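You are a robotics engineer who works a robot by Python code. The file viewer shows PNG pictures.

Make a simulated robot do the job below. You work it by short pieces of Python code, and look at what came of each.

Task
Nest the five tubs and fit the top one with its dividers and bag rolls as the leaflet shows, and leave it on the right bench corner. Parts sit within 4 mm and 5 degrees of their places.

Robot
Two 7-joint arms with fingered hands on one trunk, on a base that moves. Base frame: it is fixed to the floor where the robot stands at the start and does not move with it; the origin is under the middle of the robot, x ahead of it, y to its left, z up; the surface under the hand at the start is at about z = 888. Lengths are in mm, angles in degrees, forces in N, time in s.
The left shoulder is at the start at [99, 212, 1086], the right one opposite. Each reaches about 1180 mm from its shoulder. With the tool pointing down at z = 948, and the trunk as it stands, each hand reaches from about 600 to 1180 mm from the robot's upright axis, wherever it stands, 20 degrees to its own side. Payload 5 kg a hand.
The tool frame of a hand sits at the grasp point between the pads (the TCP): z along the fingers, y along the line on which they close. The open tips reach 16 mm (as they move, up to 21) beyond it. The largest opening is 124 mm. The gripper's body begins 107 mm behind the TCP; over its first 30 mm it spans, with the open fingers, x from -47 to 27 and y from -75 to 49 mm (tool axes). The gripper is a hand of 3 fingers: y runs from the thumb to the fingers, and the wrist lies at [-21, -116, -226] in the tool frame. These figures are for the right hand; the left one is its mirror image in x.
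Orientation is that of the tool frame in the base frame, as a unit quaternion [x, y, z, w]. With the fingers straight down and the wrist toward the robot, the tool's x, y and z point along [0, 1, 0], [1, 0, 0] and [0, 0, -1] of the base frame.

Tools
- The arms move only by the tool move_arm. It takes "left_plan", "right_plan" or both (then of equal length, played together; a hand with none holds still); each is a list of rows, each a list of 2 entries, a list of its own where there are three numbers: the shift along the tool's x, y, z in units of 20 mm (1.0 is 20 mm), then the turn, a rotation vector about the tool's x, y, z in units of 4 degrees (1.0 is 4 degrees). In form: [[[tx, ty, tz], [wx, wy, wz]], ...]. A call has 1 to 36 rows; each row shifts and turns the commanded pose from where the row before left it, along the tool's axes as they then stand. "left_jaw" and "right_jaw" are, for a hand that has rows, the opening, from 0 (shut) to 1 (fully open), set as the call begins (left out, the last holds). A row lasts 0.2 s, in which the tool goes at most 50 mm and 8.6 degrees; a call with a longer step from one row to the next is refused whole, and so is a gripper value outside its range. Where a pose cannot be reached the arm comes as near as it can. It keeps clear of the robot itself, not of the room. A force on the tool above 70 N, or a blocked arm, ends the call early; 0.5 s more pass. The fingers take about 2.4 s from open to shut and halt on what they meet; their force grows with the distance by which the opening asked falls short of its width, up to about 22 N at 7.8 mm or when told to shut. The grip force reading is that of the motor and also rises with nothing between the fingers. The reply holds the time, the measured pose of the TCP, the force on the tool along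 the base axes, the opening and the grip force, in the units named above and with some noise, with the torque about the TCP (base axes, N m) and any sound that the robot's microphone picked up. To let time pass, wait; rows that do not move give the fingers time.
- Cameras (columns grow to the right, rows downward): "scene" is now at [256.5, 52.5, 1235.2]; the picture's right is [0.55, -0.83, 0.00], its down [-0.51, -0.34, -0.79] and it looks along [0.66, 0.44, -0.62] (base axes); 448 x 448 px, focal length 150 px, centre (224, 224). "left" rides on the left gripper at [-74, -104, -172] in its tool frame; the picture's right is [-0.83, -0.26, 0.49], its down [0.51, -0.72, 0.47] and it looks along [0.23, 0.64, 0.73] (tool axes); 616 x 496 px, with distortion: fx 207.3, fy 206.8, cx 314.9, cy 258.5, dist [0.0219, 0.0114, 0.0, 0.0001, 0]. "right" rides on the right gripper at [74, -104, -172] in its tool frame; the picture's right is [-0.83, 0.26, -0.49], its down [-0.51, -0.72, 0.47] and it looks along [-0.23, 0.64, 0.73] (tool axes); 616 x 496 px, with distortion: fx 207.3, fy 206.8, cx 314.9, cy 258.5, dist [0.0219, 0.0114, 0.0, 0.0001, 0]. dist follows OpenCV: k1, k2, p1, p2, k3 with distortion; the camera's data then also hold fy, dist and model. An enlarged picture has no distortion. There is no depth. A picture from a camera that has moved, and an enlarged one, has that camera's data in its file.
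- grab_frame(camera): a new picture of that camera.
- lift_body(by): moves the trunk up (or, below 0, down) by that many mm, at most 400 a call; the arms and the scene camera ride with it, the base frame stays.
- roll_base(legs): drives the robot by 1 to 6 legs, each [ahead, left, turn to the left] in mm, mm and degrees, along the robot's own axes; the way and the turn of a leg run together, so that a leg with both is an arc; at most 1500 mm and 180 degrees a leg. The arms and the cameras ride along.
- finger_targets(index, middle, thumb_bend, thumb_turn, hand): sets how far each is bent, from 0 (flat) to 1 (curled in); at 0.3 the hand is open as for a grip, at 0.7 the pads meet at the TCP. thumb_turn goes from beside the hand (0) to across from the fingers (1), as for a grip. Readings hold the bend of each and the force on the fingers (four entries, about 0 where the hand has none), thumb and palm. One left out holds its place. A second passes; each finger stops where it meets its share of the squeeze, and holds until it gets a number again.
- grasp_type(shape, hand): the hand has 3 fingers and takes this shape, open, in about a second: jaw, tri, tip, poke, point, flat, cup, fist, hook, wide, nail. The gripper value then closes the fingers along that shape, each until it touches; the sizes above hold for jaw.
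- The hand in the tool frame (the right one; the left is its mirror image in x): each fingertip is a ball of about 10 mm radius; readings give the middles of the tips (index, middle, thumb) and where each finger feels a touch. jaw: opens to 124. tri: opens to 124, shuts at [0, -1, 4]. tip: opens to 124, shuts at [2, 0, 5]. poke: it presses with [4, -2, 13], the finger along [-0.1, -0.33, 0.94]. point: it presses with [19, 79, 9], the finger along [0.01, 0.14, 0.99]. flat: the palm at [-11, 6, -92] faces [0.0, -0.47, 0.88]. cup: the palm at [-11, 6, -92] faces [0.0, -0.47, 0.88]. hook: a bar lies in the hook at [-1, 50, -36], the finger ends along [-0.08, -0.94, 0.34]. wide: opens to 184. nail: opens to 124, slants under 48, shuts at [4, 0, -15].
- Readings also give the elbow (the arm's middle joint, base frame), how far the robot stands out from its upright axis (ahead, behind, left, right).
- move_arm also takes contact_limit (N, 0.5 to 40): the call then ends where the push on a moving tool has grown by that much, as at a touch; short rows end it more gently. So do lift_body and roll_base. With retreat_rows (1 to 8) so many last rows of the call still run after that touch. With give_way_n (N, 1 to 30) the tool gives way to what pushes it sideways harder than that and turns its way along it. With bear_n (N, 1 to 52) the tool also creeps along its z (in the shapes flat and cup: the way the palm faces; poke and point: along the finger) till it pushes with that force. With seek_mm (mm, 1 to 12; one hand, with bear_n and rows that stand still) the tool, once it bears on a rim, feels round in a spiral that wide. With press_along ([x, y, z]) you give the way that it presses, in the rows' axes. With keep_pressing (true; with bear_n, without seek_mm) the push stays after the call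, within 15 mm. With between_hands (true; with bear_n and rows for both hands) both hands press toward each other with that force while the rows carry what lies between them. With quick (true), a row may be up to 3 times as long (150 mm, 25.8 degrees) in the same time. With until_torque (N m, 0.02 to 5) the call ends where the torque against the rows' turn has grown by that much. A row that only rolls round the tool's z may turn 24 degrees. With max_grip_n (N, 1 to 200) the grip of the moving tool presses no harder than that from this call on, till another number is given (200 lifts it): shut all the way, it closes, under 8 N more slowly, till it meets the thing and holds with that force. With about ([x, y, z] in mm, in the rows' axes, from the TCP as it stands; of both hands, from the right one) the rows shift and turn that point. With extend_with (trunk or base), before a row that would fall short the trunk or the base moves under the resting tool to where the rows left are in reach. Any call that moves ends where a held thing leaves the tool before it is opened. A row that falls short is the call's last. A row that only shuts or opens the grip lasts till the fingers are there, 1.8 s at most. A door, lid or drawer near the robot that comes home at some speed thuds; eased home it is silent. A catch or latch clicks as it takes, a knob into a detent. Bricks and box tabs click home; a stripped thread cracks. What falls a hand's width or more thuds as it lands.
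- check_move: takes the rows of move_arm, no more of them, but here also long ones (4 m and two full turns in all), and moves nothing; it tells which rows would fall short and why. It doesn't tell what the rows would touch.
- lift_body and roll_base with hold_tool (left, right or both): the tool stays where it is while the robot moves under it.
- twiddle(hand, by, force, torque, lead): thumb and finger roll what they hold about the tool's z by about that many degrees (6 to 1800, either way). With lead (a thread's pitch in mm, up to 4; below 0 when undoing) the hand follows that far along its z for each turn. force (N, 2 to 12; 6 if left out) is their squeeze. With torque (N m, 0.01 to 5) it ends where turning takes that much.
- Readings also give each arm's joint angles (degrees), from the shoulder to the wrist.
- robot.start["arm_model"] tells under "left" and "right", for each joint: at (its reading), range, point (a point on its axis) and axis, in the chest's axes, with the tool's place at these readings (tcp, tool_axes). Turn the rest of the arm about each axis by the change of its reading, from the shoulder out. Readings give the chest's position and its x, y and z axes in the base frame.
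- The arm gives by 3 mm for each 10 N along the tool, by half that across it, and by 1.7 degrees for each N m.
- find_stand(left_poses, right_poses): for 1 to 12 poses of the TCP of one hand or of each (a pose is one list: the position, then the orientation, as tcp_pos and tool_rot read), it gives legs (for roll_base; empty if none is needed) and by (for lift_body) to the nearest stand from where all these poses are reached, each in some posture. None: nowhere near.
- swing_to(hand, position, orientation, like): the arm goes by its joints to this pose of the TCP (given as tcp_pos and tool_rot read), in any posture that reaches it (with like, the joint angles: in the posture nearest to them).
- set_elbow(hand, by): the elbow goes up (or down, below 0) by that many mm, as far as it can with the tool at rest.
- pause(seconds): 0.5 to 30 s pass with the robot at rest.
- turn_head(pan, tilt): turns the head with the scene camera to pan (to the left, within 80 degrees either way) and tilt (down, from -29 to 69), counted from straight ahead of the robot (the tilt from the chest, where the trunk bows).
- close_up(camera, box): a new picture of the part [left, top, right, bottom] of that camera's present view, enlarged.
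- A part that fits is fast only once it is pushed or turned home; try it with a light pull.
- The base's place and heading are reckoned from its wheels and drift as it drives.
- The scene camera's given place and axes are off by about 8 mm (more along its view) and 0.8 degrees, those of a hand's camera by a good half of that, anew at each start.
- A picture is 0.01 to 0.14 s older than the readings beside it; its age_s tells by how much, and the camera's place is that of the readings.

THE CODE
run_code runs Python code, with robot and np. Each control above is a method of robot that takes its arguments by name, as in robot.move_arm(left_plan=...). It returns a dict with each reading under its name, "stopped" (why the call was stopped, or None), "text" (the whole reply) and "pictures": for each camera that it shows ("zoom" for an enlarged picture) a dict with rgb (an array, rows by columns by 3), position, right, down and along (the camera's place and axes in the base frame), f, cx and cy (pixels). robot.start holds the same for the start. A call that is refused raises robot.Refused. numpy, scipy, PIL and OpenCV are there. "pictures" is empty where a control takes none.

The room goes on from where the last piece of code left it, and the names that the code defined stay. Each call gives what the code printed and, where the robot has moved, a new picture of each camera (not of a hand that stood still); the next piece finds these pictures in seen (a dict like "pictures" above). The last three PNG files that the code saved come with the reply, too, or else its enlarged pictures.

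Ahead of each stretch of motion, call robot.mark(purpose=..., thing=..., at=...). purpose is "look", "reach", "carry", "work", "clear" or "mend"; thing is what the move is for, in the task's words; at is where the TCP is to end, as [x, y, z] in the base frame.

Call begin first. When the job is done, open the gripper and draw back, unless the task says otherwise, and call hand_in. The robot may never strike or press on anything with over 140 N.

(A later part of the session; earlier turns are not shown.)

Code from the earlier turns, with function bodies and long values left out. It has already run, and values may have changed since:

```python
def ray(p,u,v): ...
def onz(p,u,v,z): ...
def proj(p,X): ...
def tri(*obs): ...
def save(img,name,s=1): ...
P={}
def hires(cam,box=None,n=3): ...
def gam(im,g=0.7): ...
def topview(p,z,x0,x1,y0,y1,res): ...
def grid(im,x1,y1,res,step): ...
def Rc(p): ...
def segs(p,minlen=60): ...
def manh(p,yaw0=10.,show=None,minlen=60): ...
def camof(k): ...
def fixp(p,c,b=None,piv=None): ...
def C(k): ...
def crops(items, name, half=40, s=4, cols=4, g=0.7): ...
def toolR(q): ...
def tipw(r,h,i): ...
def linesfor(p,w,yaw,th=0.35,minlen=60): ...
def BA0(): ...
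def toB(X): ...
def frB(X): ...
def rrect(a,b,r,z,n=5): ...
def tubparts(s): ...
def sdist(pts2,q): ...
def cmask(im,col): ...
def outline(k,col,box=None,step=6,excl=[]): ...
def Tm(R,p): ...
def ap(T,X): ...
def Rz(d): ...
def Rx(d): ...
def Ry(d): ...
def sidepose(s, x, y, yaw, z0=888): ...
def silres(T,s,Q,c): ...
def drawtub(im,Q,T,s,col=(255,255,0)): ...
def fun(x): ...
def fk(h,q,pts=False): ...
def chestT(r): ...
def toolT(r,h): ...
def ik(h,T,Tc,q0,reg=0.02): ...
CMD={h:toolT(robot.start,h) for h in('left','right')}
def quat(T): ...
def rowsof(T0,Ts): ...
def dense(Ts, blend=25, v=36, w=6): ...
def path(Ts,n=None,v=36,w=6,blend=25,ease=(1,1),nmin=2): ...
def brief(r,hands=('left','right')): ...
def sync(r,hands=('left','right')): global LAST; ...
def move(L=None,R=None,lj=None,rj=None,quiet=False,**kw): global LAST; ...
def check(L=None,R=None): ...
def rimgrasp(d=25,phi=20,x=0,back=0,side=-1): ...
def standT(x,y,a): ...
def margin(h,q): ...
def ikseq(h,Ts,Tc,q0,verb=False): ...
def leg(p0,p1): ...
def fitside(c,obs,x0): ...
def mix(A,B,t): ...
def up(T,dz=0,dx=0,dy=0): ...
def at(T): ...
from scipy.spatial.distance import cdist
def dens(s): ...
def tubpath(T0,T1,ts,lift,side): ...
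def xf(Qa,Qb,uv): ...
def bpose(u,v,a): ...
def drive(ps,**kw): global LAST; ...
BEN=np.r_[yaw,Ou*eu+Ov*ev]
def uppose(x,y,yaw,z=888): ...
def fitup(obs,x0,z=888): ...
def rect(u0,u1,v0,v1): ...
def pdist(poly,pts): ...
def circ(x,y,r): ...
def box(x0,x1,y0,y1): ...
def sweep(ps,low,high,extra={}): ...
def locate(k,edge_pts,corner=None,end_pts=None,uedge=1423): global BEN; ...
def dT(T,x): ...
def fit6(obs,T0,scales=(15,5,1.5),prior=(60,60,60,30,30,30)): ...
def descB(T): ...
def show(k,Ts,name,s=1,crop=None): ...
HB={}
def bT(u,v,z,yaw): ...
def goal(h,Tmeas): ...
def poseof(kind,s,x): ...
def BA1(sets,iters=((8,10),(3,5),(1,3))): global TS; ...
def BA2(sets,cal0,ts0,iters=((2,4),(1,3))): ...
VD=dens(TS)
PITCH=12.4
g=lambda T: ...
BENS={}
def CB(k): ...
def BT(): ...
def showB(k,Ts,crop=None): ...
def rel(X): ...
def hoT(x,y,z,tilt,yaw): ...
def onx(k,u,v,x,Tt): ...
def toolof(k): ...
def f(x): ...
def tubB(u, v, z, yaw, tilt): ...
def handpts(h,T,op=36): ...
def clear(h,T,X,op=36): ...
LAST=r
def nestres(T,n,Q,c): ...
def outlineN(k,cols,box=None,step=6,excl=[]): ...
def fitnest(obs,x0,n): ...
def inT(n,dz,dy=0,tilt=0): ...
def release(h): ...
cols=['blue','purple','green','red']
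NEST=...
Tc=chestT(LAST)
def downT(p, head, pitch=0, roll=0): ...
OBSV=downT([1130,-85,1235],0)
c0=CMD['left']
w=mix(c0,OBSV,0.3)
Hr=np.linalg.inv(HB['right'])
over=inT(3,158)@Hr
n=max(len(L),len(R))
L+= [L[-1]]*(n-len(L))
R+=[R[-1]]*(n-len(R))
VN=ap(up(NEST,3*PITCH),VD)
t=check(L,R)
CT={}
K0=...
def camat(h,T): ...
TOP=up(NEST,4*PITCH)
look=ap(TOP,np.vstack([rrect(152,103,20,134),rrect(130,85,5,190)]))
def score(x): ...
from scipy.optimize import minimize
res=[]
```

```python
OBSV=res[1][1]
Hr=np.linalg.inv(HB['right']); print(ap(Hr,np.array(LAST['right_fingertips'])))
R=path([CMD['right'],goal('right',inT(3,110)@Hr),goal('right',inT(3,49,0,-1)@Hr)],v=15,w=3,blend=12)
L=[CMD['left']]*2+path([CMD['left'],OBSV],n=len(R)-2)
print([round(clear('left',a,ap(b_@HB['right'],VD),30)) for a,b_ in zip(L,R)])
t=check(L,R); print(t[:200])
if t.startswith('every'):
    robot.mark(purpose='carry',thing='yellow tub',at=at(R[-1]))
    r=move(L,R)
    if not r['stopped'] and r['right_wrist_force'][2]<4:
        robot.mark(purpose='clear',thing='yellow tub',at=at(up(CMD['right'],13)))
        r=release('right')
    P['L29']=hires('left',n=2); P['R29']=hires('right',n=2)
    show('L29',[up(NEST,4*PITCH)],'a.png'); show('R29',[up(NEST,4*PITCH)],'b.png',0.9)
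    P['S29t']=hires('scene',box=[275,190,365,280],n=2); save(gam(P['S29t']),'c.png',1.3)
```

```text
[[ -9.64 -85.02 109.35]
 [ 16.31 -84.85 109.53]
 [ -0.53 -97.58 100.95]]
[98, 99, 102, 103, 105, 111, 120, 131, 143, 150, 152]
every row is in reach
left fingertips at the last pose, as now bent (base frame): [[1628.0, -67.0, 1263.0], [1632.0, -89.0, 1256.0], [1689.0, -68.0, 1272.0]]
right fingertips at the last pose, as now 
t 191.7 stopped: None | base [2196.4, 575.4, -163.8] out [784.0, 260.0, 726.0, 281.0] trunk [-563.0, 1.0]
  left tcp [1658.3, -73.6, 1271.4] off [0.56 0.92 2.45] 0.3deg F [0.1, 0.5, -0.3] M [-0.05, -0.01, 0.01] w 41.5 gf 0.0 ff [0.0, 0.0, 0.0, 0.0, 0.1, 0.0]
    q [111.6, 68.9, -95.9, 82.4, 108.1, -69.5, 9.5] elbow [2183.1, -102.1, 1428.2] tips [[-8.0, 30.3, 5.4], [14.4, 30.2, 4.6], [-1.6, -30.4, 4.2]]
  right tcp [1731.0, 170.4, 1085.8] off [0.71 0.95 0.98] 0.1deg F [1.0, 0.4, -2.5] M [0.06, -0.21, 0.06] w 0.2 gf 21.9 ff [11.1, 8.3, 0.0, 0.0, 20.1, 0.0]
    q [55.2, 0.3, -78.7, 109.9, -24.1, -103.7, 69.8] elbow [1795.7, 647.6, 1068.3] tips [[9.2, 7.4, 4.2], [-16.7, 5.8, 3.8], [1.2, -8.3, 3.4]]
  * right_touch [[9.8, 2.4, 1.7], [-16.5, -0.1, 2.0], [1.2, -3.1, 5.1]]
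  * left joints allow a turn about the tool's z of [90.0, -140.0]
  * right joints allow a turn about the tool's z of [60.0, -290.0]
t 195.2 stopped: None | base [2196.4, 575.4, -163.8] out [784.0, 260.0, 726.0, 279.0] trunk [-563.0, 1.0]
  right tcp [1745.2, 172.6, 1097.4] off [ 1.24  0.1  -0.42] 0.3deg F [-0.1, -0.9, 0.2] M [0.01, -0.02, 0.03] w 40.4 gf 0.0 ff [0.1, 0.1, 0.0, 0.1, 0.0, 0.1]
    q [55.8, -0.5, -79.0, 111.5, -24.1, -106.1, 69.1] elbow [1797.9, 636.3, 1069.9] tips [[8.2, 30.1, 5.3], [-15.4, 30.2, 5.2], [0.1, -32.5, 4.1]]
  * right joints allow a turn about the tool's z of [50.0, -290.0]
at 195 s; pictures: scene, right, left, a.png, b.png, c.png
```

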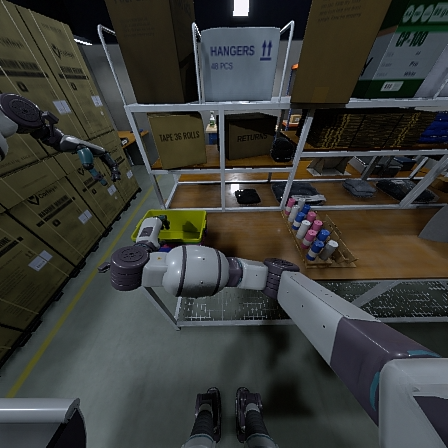

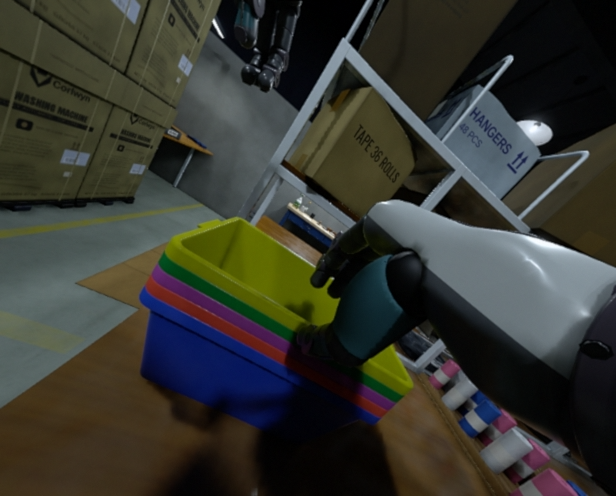

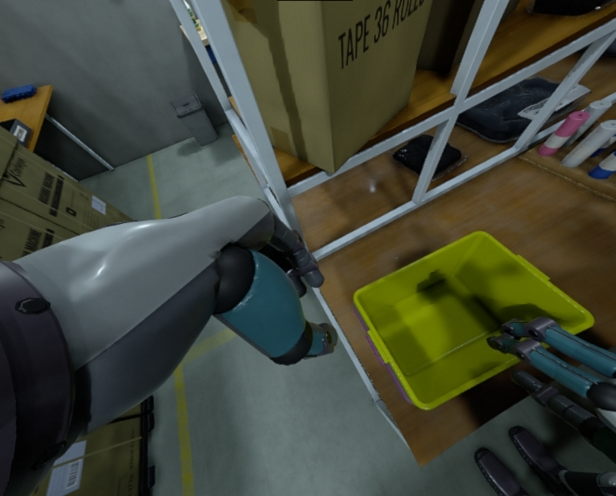

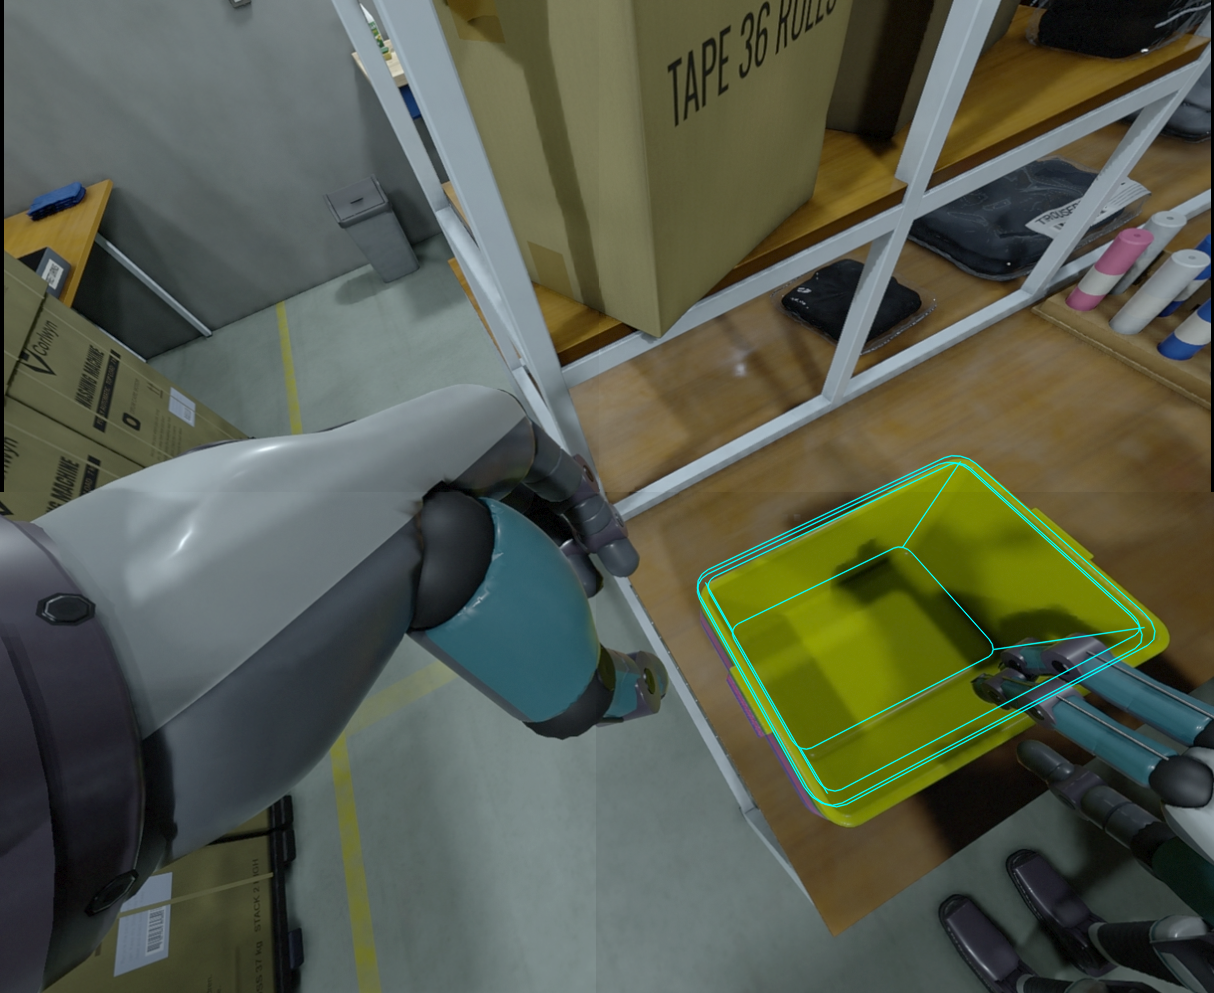

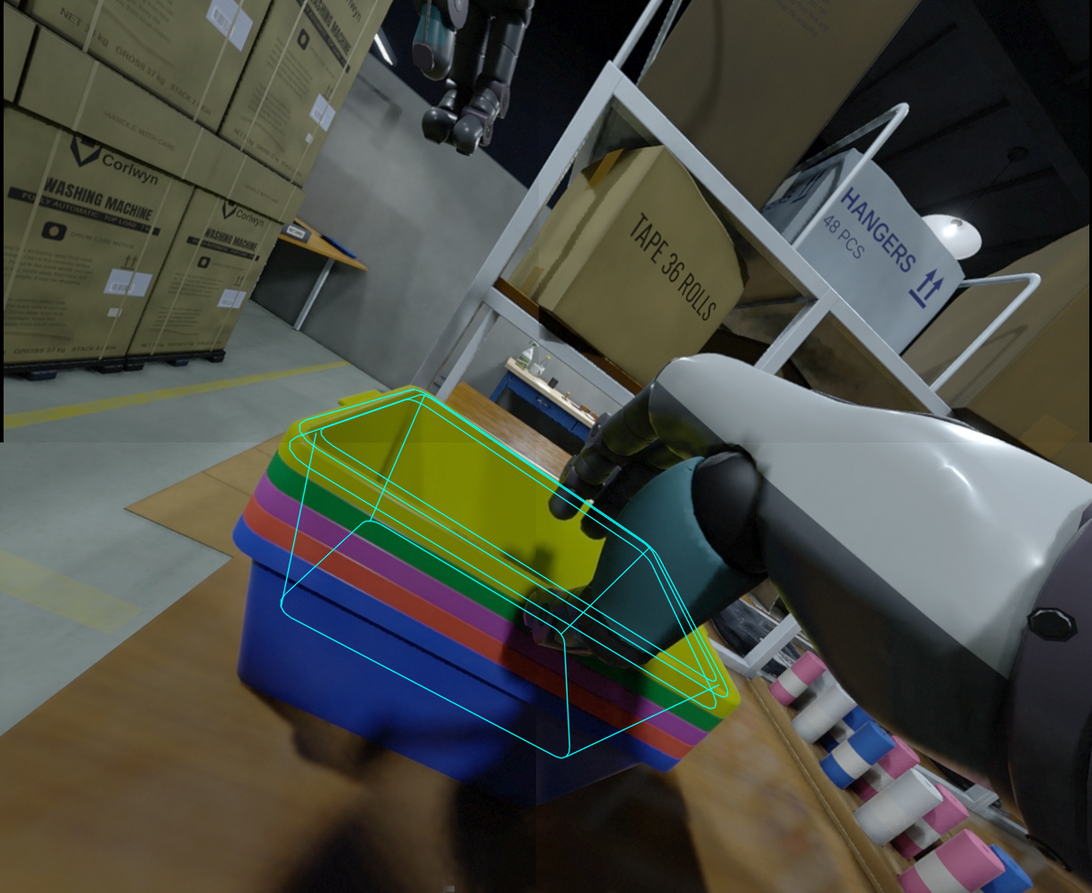

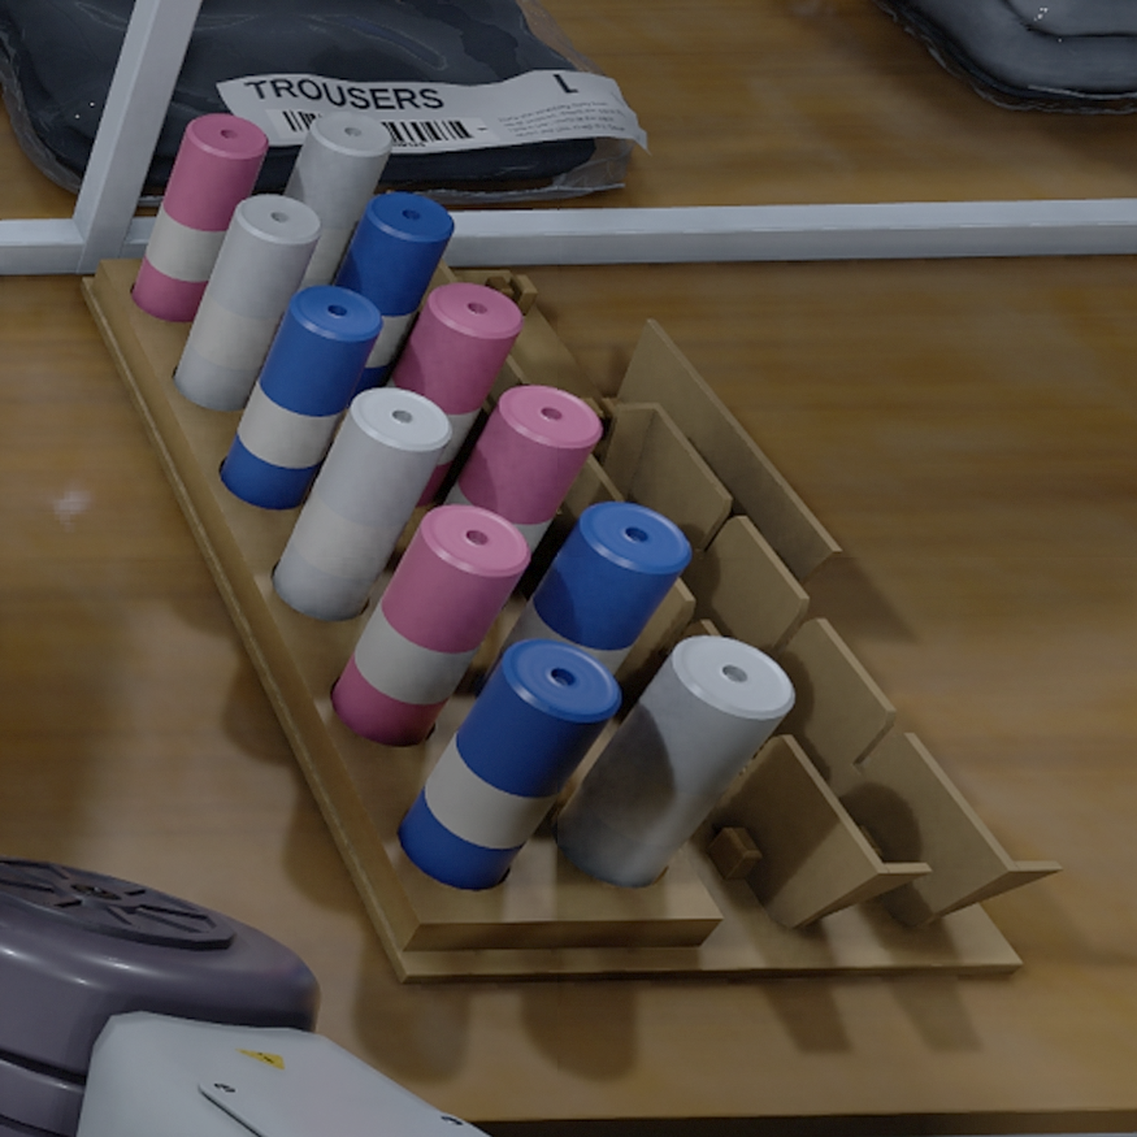

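```python
save(gam(P['S23'],0.6)[650:1000,180:520],'a.png',3.2)
save(gam(P['L20'],0.5)[560:993,400:900],'b.png',2.2)
save(gam(P['R21'],0.55)[280:620,0:380],'c.png',3)
```

```text
at 195 s; pictures: a.png, b.png, c.png
```

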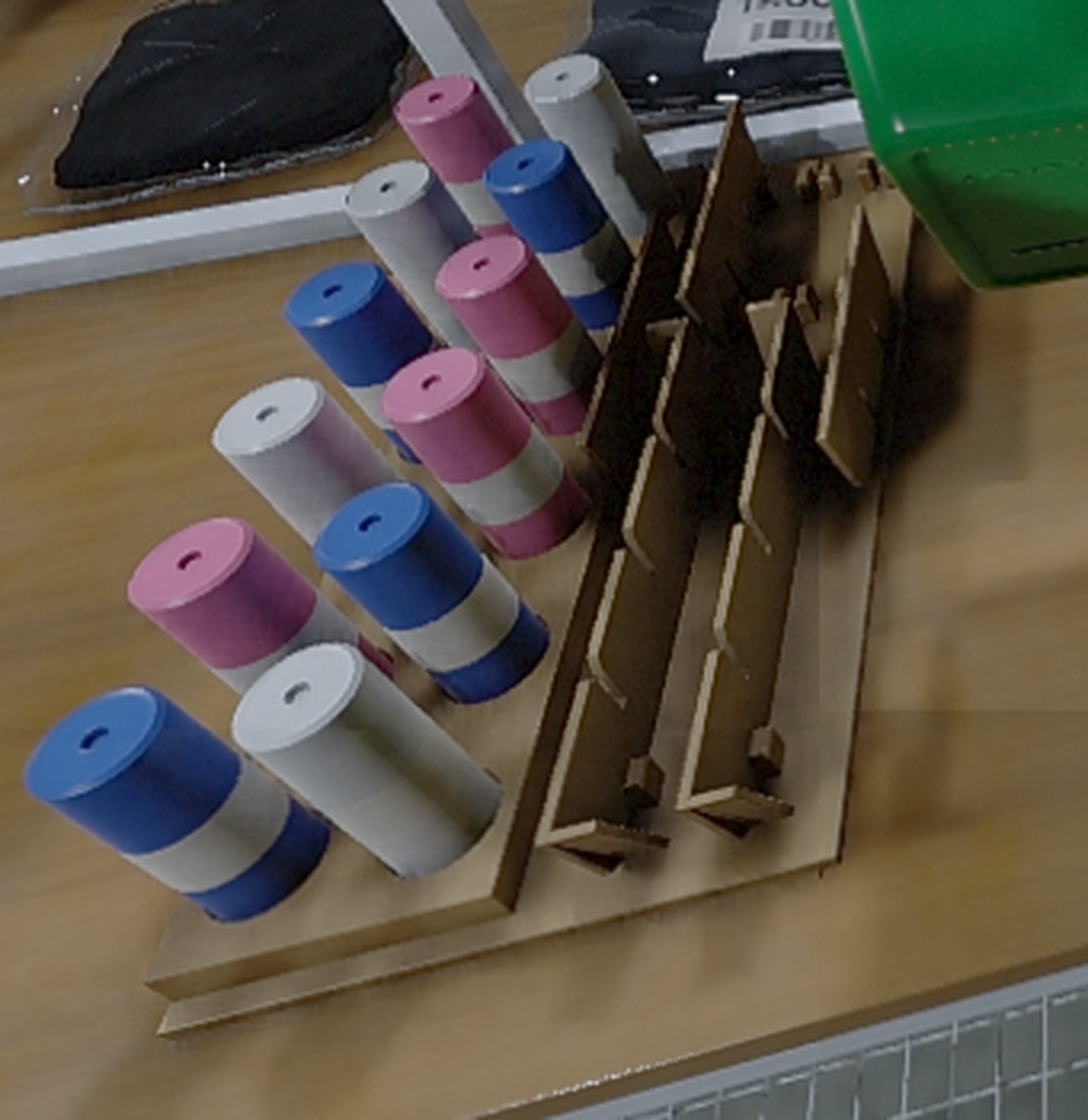

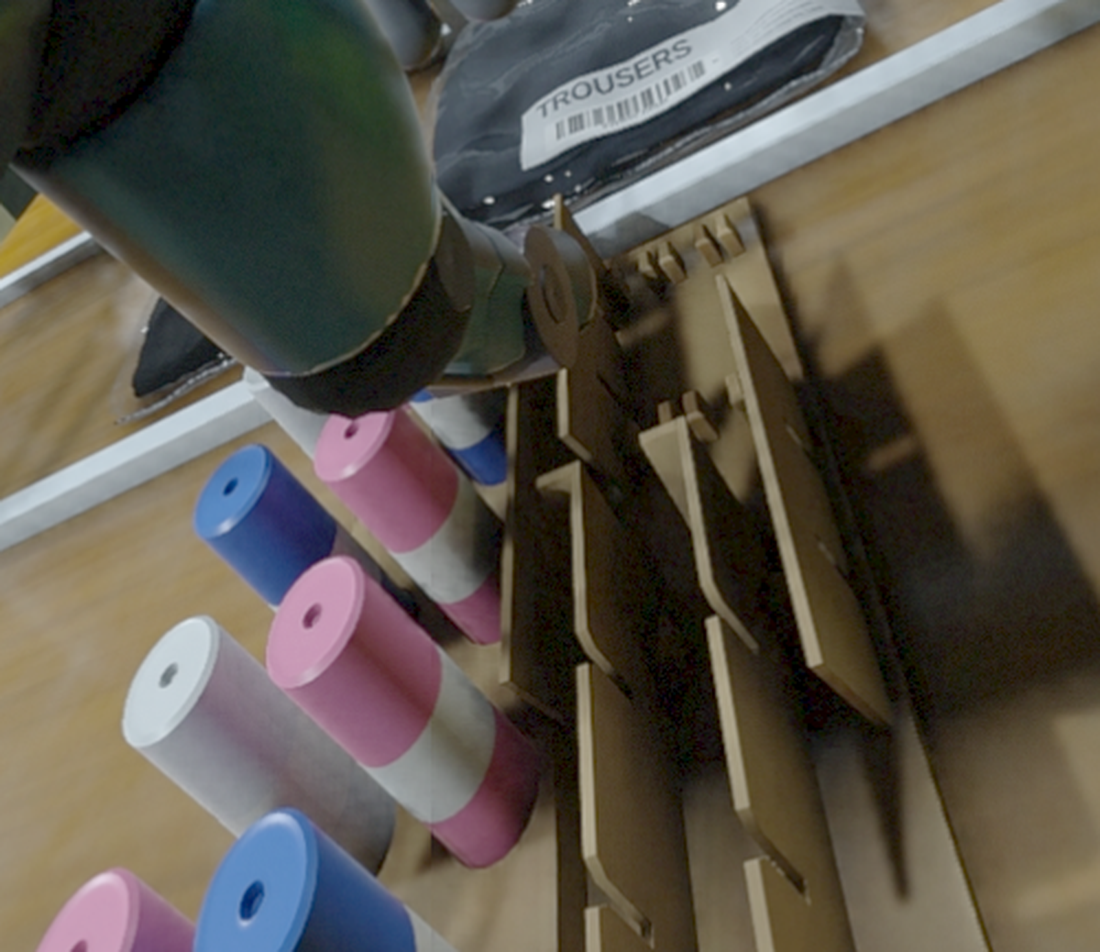

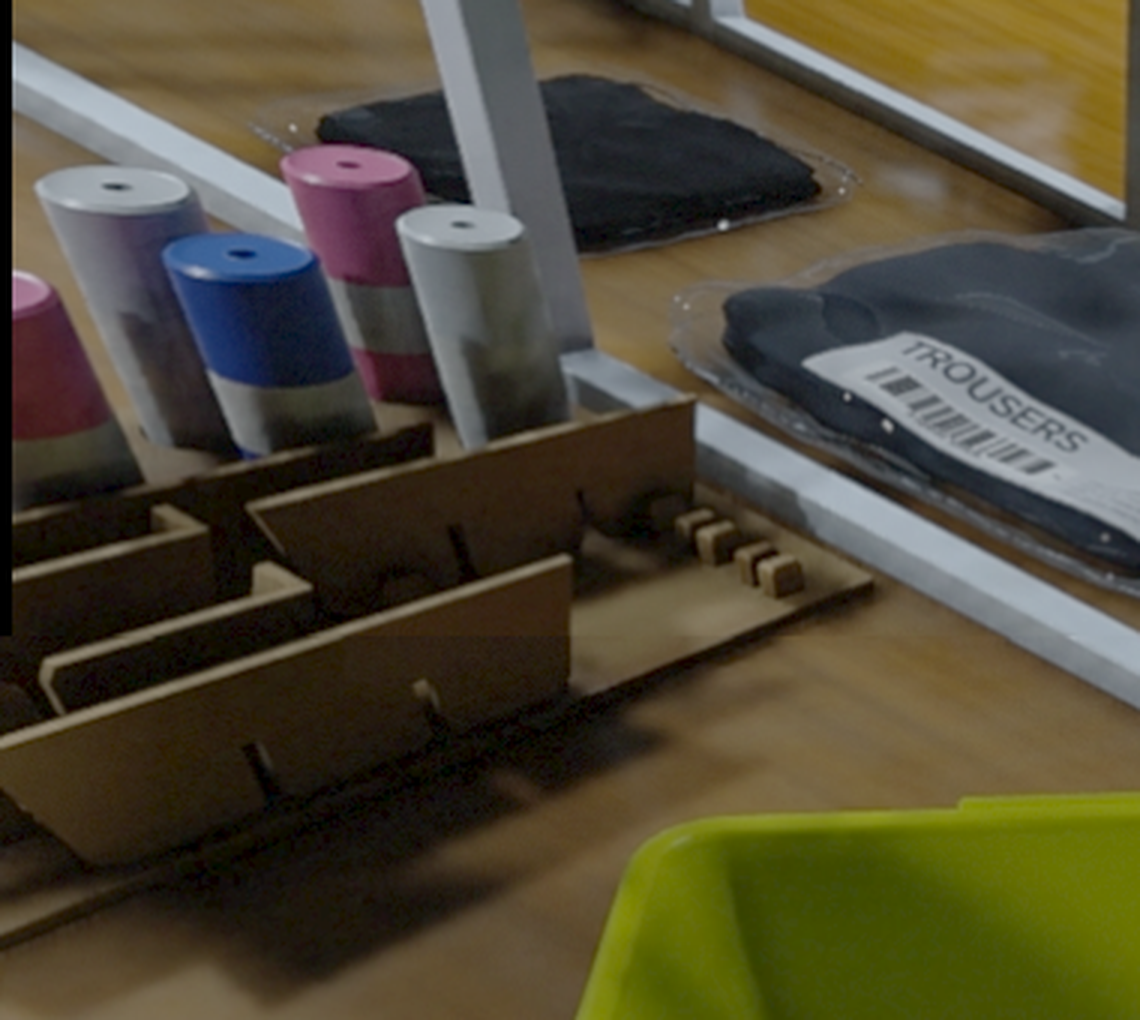

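```python
B20=BENS['S20']
for k in ['S23','L23','S24','S25','S21','S22','R22']: BENS[k]=B20
for k in ['S29t','L29','R29','S28','R28','L28']: BENS[k]=BEN.copy()
cS=lambda u,v:(CB('S23'),180+u/3.2,650+v/3.2); cL=lambda u,v:(CB('L20'),400+u/2.2,560+v/2.2); cR=lambda u,v:(CB('R21'),u/3,280+v/3); cT=lambda u,v:(CB('S29t'),u/1.3,v/1.3)
D={'S3 top far':[cS(862,207),cL(720,278),cR(566,556)],'S3 top near':[cS(821,440),cL(814,665)],'S3 bot near':[cS(858,486),cL(888,724),cR(85,862)],'S3 bot far':[cR(570,682),cL(802,378)],
'S2 top far':[cS(735,100),cL(559,197),cR(694,398)],'S2 top near':[cS(682,297),cL(563,435),cR(250,507)],'S1 top far':[cS(657,215),cR(430,424)],'S1 top near':[cS(581,442),cL(507,683)],
'B far':[cS(783,298),cL(683,420),cR(310,590)],'A far':[cS(686,320),cL(577,464),cR(208,527)],'B near':[cS(683,806),cT(1008,868)],'A near':[cS(543,843),cT(880,870)],
'B s1':[cS(765,412),cL(709,600)],'B s2':[cS(742,520),cL(741,815)],'A s1':[cS(660,432),cL(582,645)],'A s2':[cS(624,545),cL(589,870)],
'tray fr':[cL(748,200),cR(872,580)],'tray nr':[cS(838,858),cT(1020,962)],'tray nl':[cS(160,1030),cT(403,977)],'blk nl':[cS(148,985),cT(413,925)],'blk nr':[cS(497,898),cT(720,917)]}
for n,o in D.items(): print(n,*tri(*o))
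RS={'L0':((435,98),(228,133)),'L1':((387,187),(280,217)),'L2':((333,291),(337,311)),'L3':((266,414),(402,417)),'L4':((189,561),(476,538)),'L5':((93,739),(562,678)),
'R0':((563,77),(352,131)),'R1':((527,164),(411,215)),'R2':((482,264),(477,308)),'R3':((431,383),(551,414)),'R4':((371,523),(635,534)),'R5':((297,693),(733,673))}
for n,(a,b_) in RS.items(): print(n,*tri(cS(*a),cT(*b_)))
print(tri(cS(431,383),cL(312,616)),tri(cS(266,414),cL(169,676)),tri(cS(371,523),cL(251,902)),tri(cS(527,164),cR(242,254)),tri(cS(435,98),cR(349,165)))
```

```text
S3 top far [1044.39 1060.31  955.06] [1.6, 1.3, 2.0]
S3 top near [1203.05 1060.36  956.29] [0.2, 0.2]
S3 bot near [1192.45 1061.17  903.58] [1.0, 0.8, 0.2]
S3 bot far [1058.68 1067.41  902.39] [2.4, 2.4]
S2 top far [932.44 977.85 954.91] [1.9, 1.6, 0.3]
S2 top near [1090.17  977.82  955.53] [0.9, 1.0, 0.7]
S1 top far [1018.28  951.03  953.78] [1.5, 1.5]
S1 top near [1184.91  959.11  966.82] [1.1, 1.1]
B far [1104.61 1030.12  953.73] [1.4, 1.2, 0.3]
A far [1104.83  982.4   954.13] [0.8, 0.8, 1.6]
B near [1361.19 1029.68  952.25] [0.0, 0.0]
A near [1361.82  981.66  952.7 ] [0.3, 0.3]
B s1 [1161.71 1023.1   936.68] [0.3, 0.3]
B s2 [1216.97 1018.93  928.71] [0.2, 0.2]
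A s1 [1170.27  980.27  948.4 ] [1.5, 1.5]
A s2 [1224.88  973.81  939.68] [0.7, 0.7]
tray fr [ 926.6  1066.4   892.71] [1.2, 1.2]
tray nr [1365.12 1067.14  891.67] [0.7, 0.7]
tray nl [1364.72  825.31  890.95] [1.0, 1.0]
blk nl [1354.57  827.12  909.36] [0.2, 0.2]
blk nr [1355.04  946.2   910.51] [1.1, 1.1]
L0 [ 968.76  855.62 1018.81] [0.3, 0.3]
L1 [1039.55  855.82 1019.05] [0.1, 0.1]
L2 [1109.38  855.97 1018.43] [0.2, 0.2]
L3 [1180.18  855.62 1018.77] [0.3, 0.3]
L4 [1250.37  855.7  1018.38] [0.2, 0.2]
L5 [1320.96  855.56 1018.61] [0.4, 0.4]
R0 [ 968.19  918.18 1018.59] [0.1, 0.1]
R1 [1038.63  918.64 1018.09] [0.0, 0.0]
R2 [1109.47  918.34 1018.76] [0.2, 0.2]
R3 [1179.97  918.22 1018.47] [0.0, 0.0]
R4 [1249.87  918.2  1018.25] [0.0, 0.0]
R5 [1320.36  918.13 1018.42] [0.0, 0.0]
(array([1184.32,  921.52, 1022.84]), [0.0, 0.0]) (array([1183.1 ,  858.22, 1021.51]), [0.4, 0.4]) (array([1254.48,  922.24, 1023.61]), [0.0, 0.0]) (array([1041.57,  920.42, 1020.86]), [0.4, 0.4]) (array([ 970.53,  856.68, 1020.12]), [0.4, 0.4])
at 195 s; pictures: none, as the robot has not moved
```

```python
c0=CMD['right']
HOV=downT([1241,1030,1030],90)
w1=up(c0,50,*(NEST[:2,1]*15)); w1=Tm(mix(c0,HOV,0.08)[:3,:3],w1[:3,3])
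w2=mix(c0,HOV,0.9); w2[:3,3]=frB([1250,985,1105])
R=path([c0,w1,w2,HOV],v=42,w=6.5,blend=40)
ROLL0={f'{s}{i}':np.array([968.5+70.4*i,v,1018.6]) for s,v in(('L',855.7),('R',918.3)) for i in range(6)}
def rollcloud(names):
    t=np.linspace(0,2*np.pi,16,endpoint=False)
    return np.vstack([frB(np.stack([ROLL0[n][0]+19.5*np.cos(t),ROLL0[n][1]+19.5*np.sin(t),np.full(16,z)],1)) for n in names for z in(1018.6,1005,990,975,960,945,930)]+[frB(ROLL0[n])[None] for n in names])
VR=rollcloud(ROLL0); VN=ap(up(NEST,4*PITCH,*(-NEST[:2,1]*14)),VD)
print(len(R),[round(min(clear('right',T,VR,22),clear('right',T,VN,30))) for T in R]); t=check(R=R); print(t[:300])
for q,e,pts in ikseq('right',R[::5]+[R[-1]],Tc,LAST['right_joint angles']): print('  R',np.round(q),round(e,1),np.round(toB(pts[3])),np.round(toB(pts[5])))
```

```text
26 [5, 25, 42, 44, 44, 40, 51, 70, 93, 124, 159, 195, 219, 184, 153, 121, 95, 80, 77, 75, 75, 69, 58, 52, 48, 46]
every row is in reach
right fingertips at the last pose, as now bent (base frame): [[1441.0, 942.0, 1026.0], [1419.0, 936.0, 1026.0], [1416.0, 999.0, 1027.0]]
  R [  56.   -0.  -78.  112.  -23. -105.   68.] 0.0 [1501.  612. 1073.] [1544.  198. 1226.]
  R [ 60.  23. -67. 129.   4. -89.  55.] 0.0 [1500.  805. 1117.] [1491.  397. 1288.]
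  R [ 61.  56. -60. 131.  40. -55.  33.] 0.0 [1623. 1028. 1223.] [1430.  638. 1304.]
  R [ 53.  72. -46. 115.  94. -49. -29.] 0.0 [1730. 1095. 1277.] [1357.  860. 1317.]
  R [ 55.  71. -41.  86. 114. -78. -71.] 0.0 [1719. 1091. 1277.] [1279. 1061. 1325.]
  R [ 61.  62. -47.  61. 108. -96. -95.] 0.0 [1654. 1057. 1254.] [1220. 1146. 1256.]
  R [ 61.  62. -47.  61. 108. -96. -95.] 0.0 [1654. 1057. 1254.] [1220. 1146. 1256.]
at 195 s; pictures: scene
```

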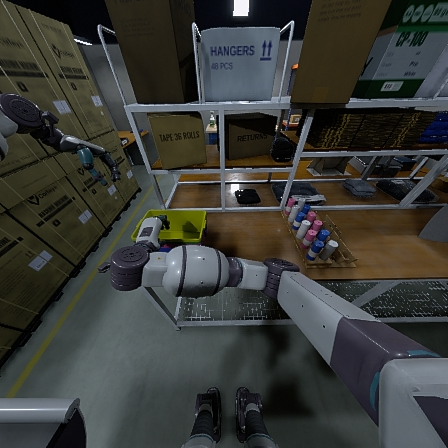

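```python
robot.mark(purpose='reach',thing='long divider',at=at(HOV))
r=move(R=R,rj=0.12)
P['R30']=hires('right',n=3); P['S30']=hires('scene',box=[275,180,375,280],n=2); P['L30']=hires('left',n=3); P['S30n']=hires('scene',box=[125,195,215,275],n=1)
save(gam(P['R30'],0.6),'a.png',0.8); save(gam(P['S30']),'b.png',1.2); save(gam(P['L30'])[400:,850:],'c.png',1.2)
```

```text
t 200.9 stopped: None | base [2196.4, 575.4, -163.8] out [784.0, 260.0, 726.0, 803.0] trunk [-563.0, 1.0]
  right tcp [1424.6, 968.0, 1031.5] off [ 0.76 -0.03  1.5 ] 0.3deg F [0.2, 0.2, -0.5] M [0.02, 0.0, 0.0] w 22.0 gf 0.0 ff [0.1, 0.0, 0.0, 0.0, 0.1, 0.0]
    q [66.6, 63.9, -56.1, 61.6, 113.0, -92.9, -95.7] elbow [1810.9, 1117.9, 1274.2] tips [[8.1, 21.6, 4.4], [-14.7, 19.9, 5.7], [-0.1, -22.1, 4.4]]
  * right joints allow a turn about the tool's z of [250.0, -80.0]
at 201 s; pictures: scene, right, a.png, b.png, c.png
```

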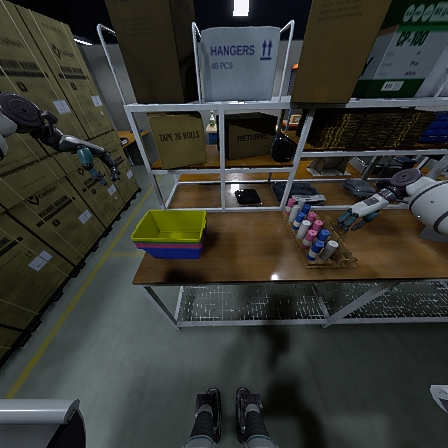

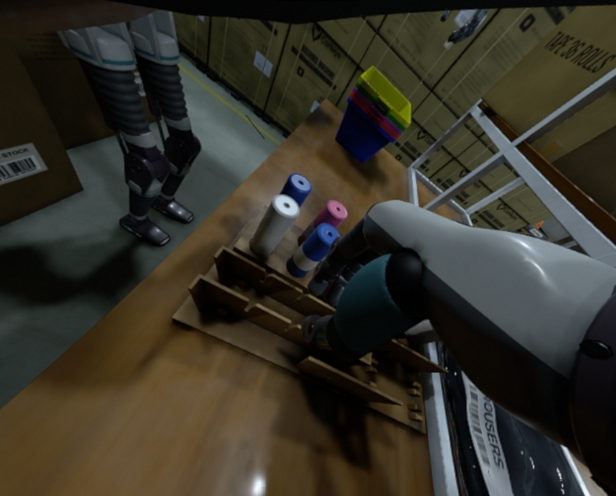

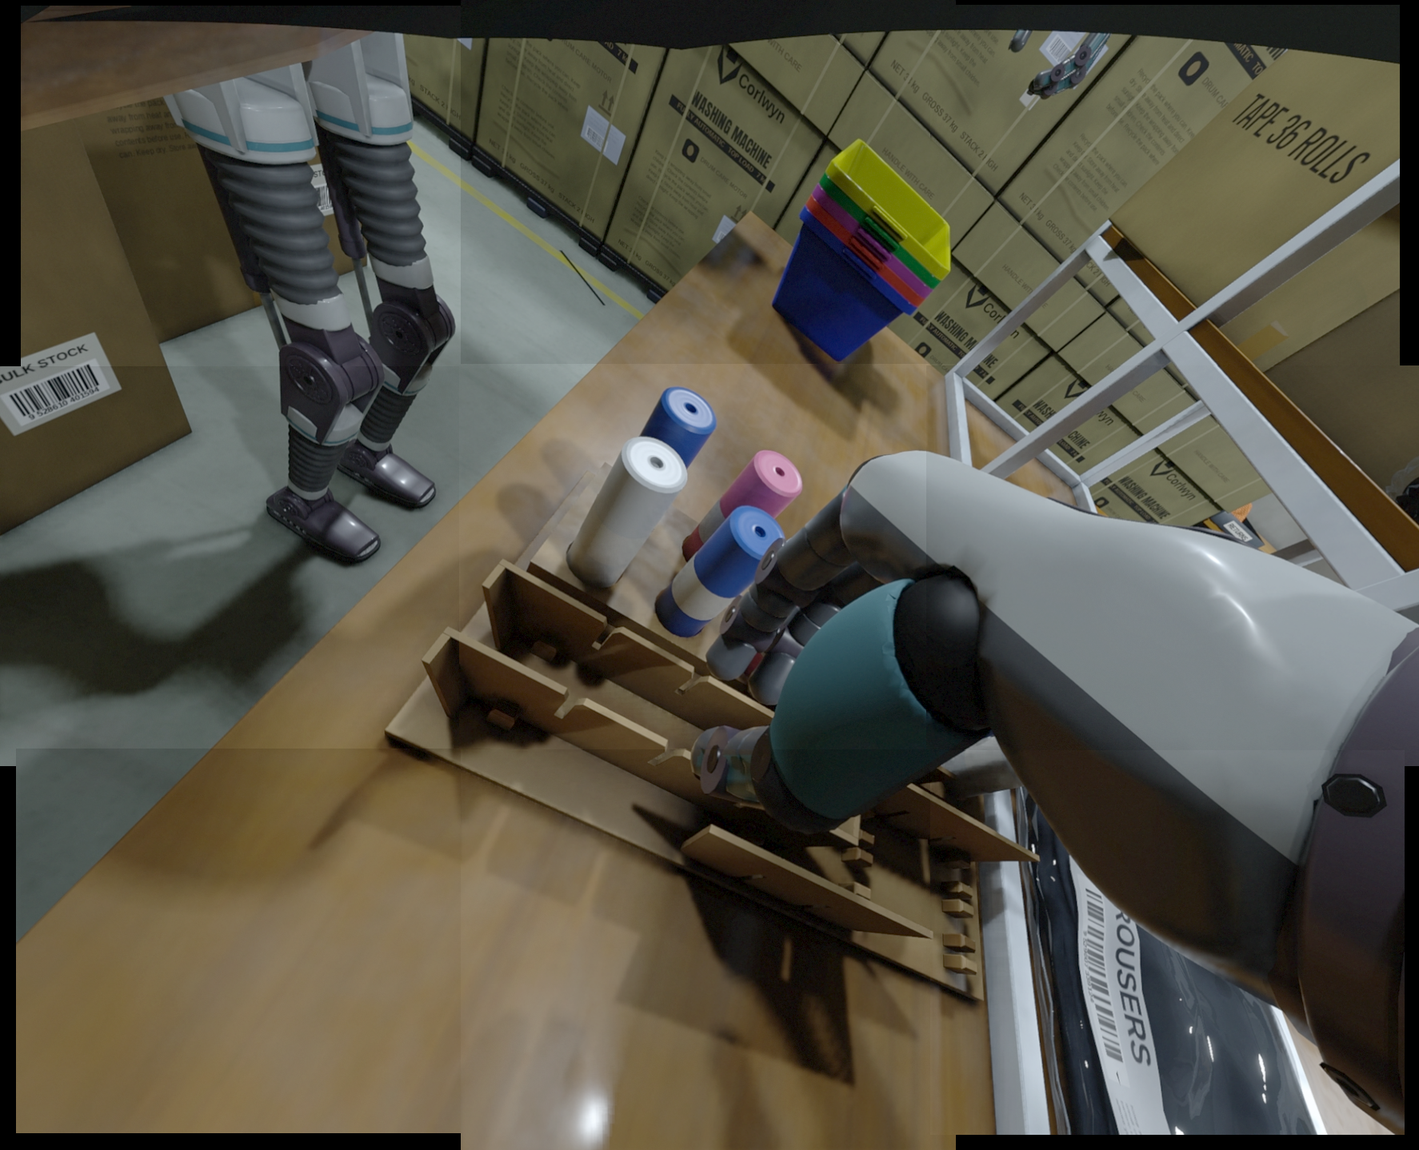

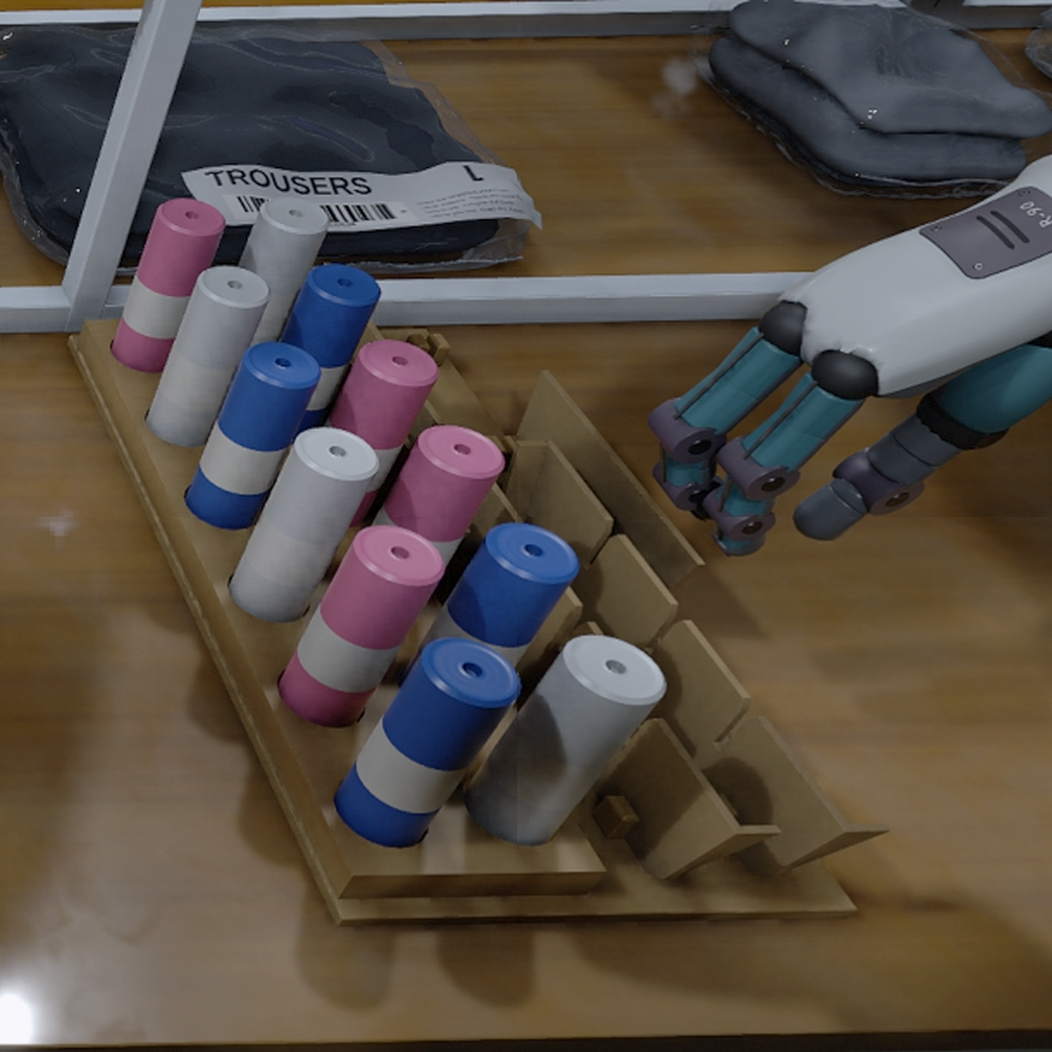

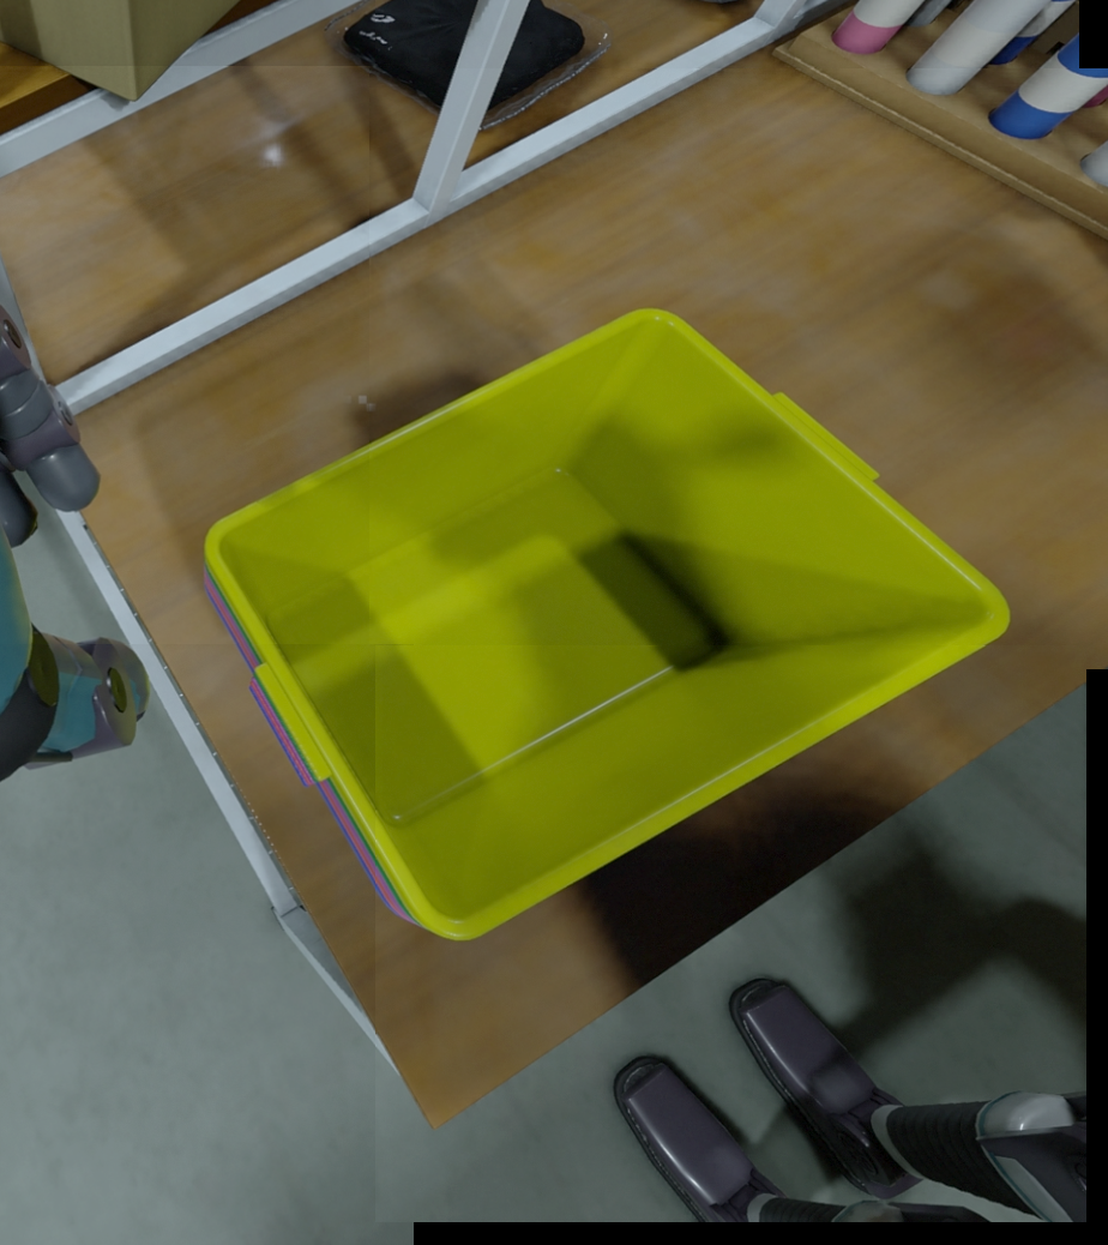

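```python
P['R30a']=hires('right',box=[165,235,325,365],n=2); P['R30b']=hires('right',box=[285,335,455,445],n=2)
save(gam(P['R30a'],0.55),'a.png'); save(gam(P['R30b'],0.5),'b.png')
for k in['R30','R30a','R30b','S30','L30','S30n']: BENS[k]=BEN.copy()
print(P['R30a']['rgb'].shape,P['R30b']['rgb'].shape)
```

```text
(984, 1207, 3) (883, 1218, 3)
at 201 s; pictures: a.png, b.png
```

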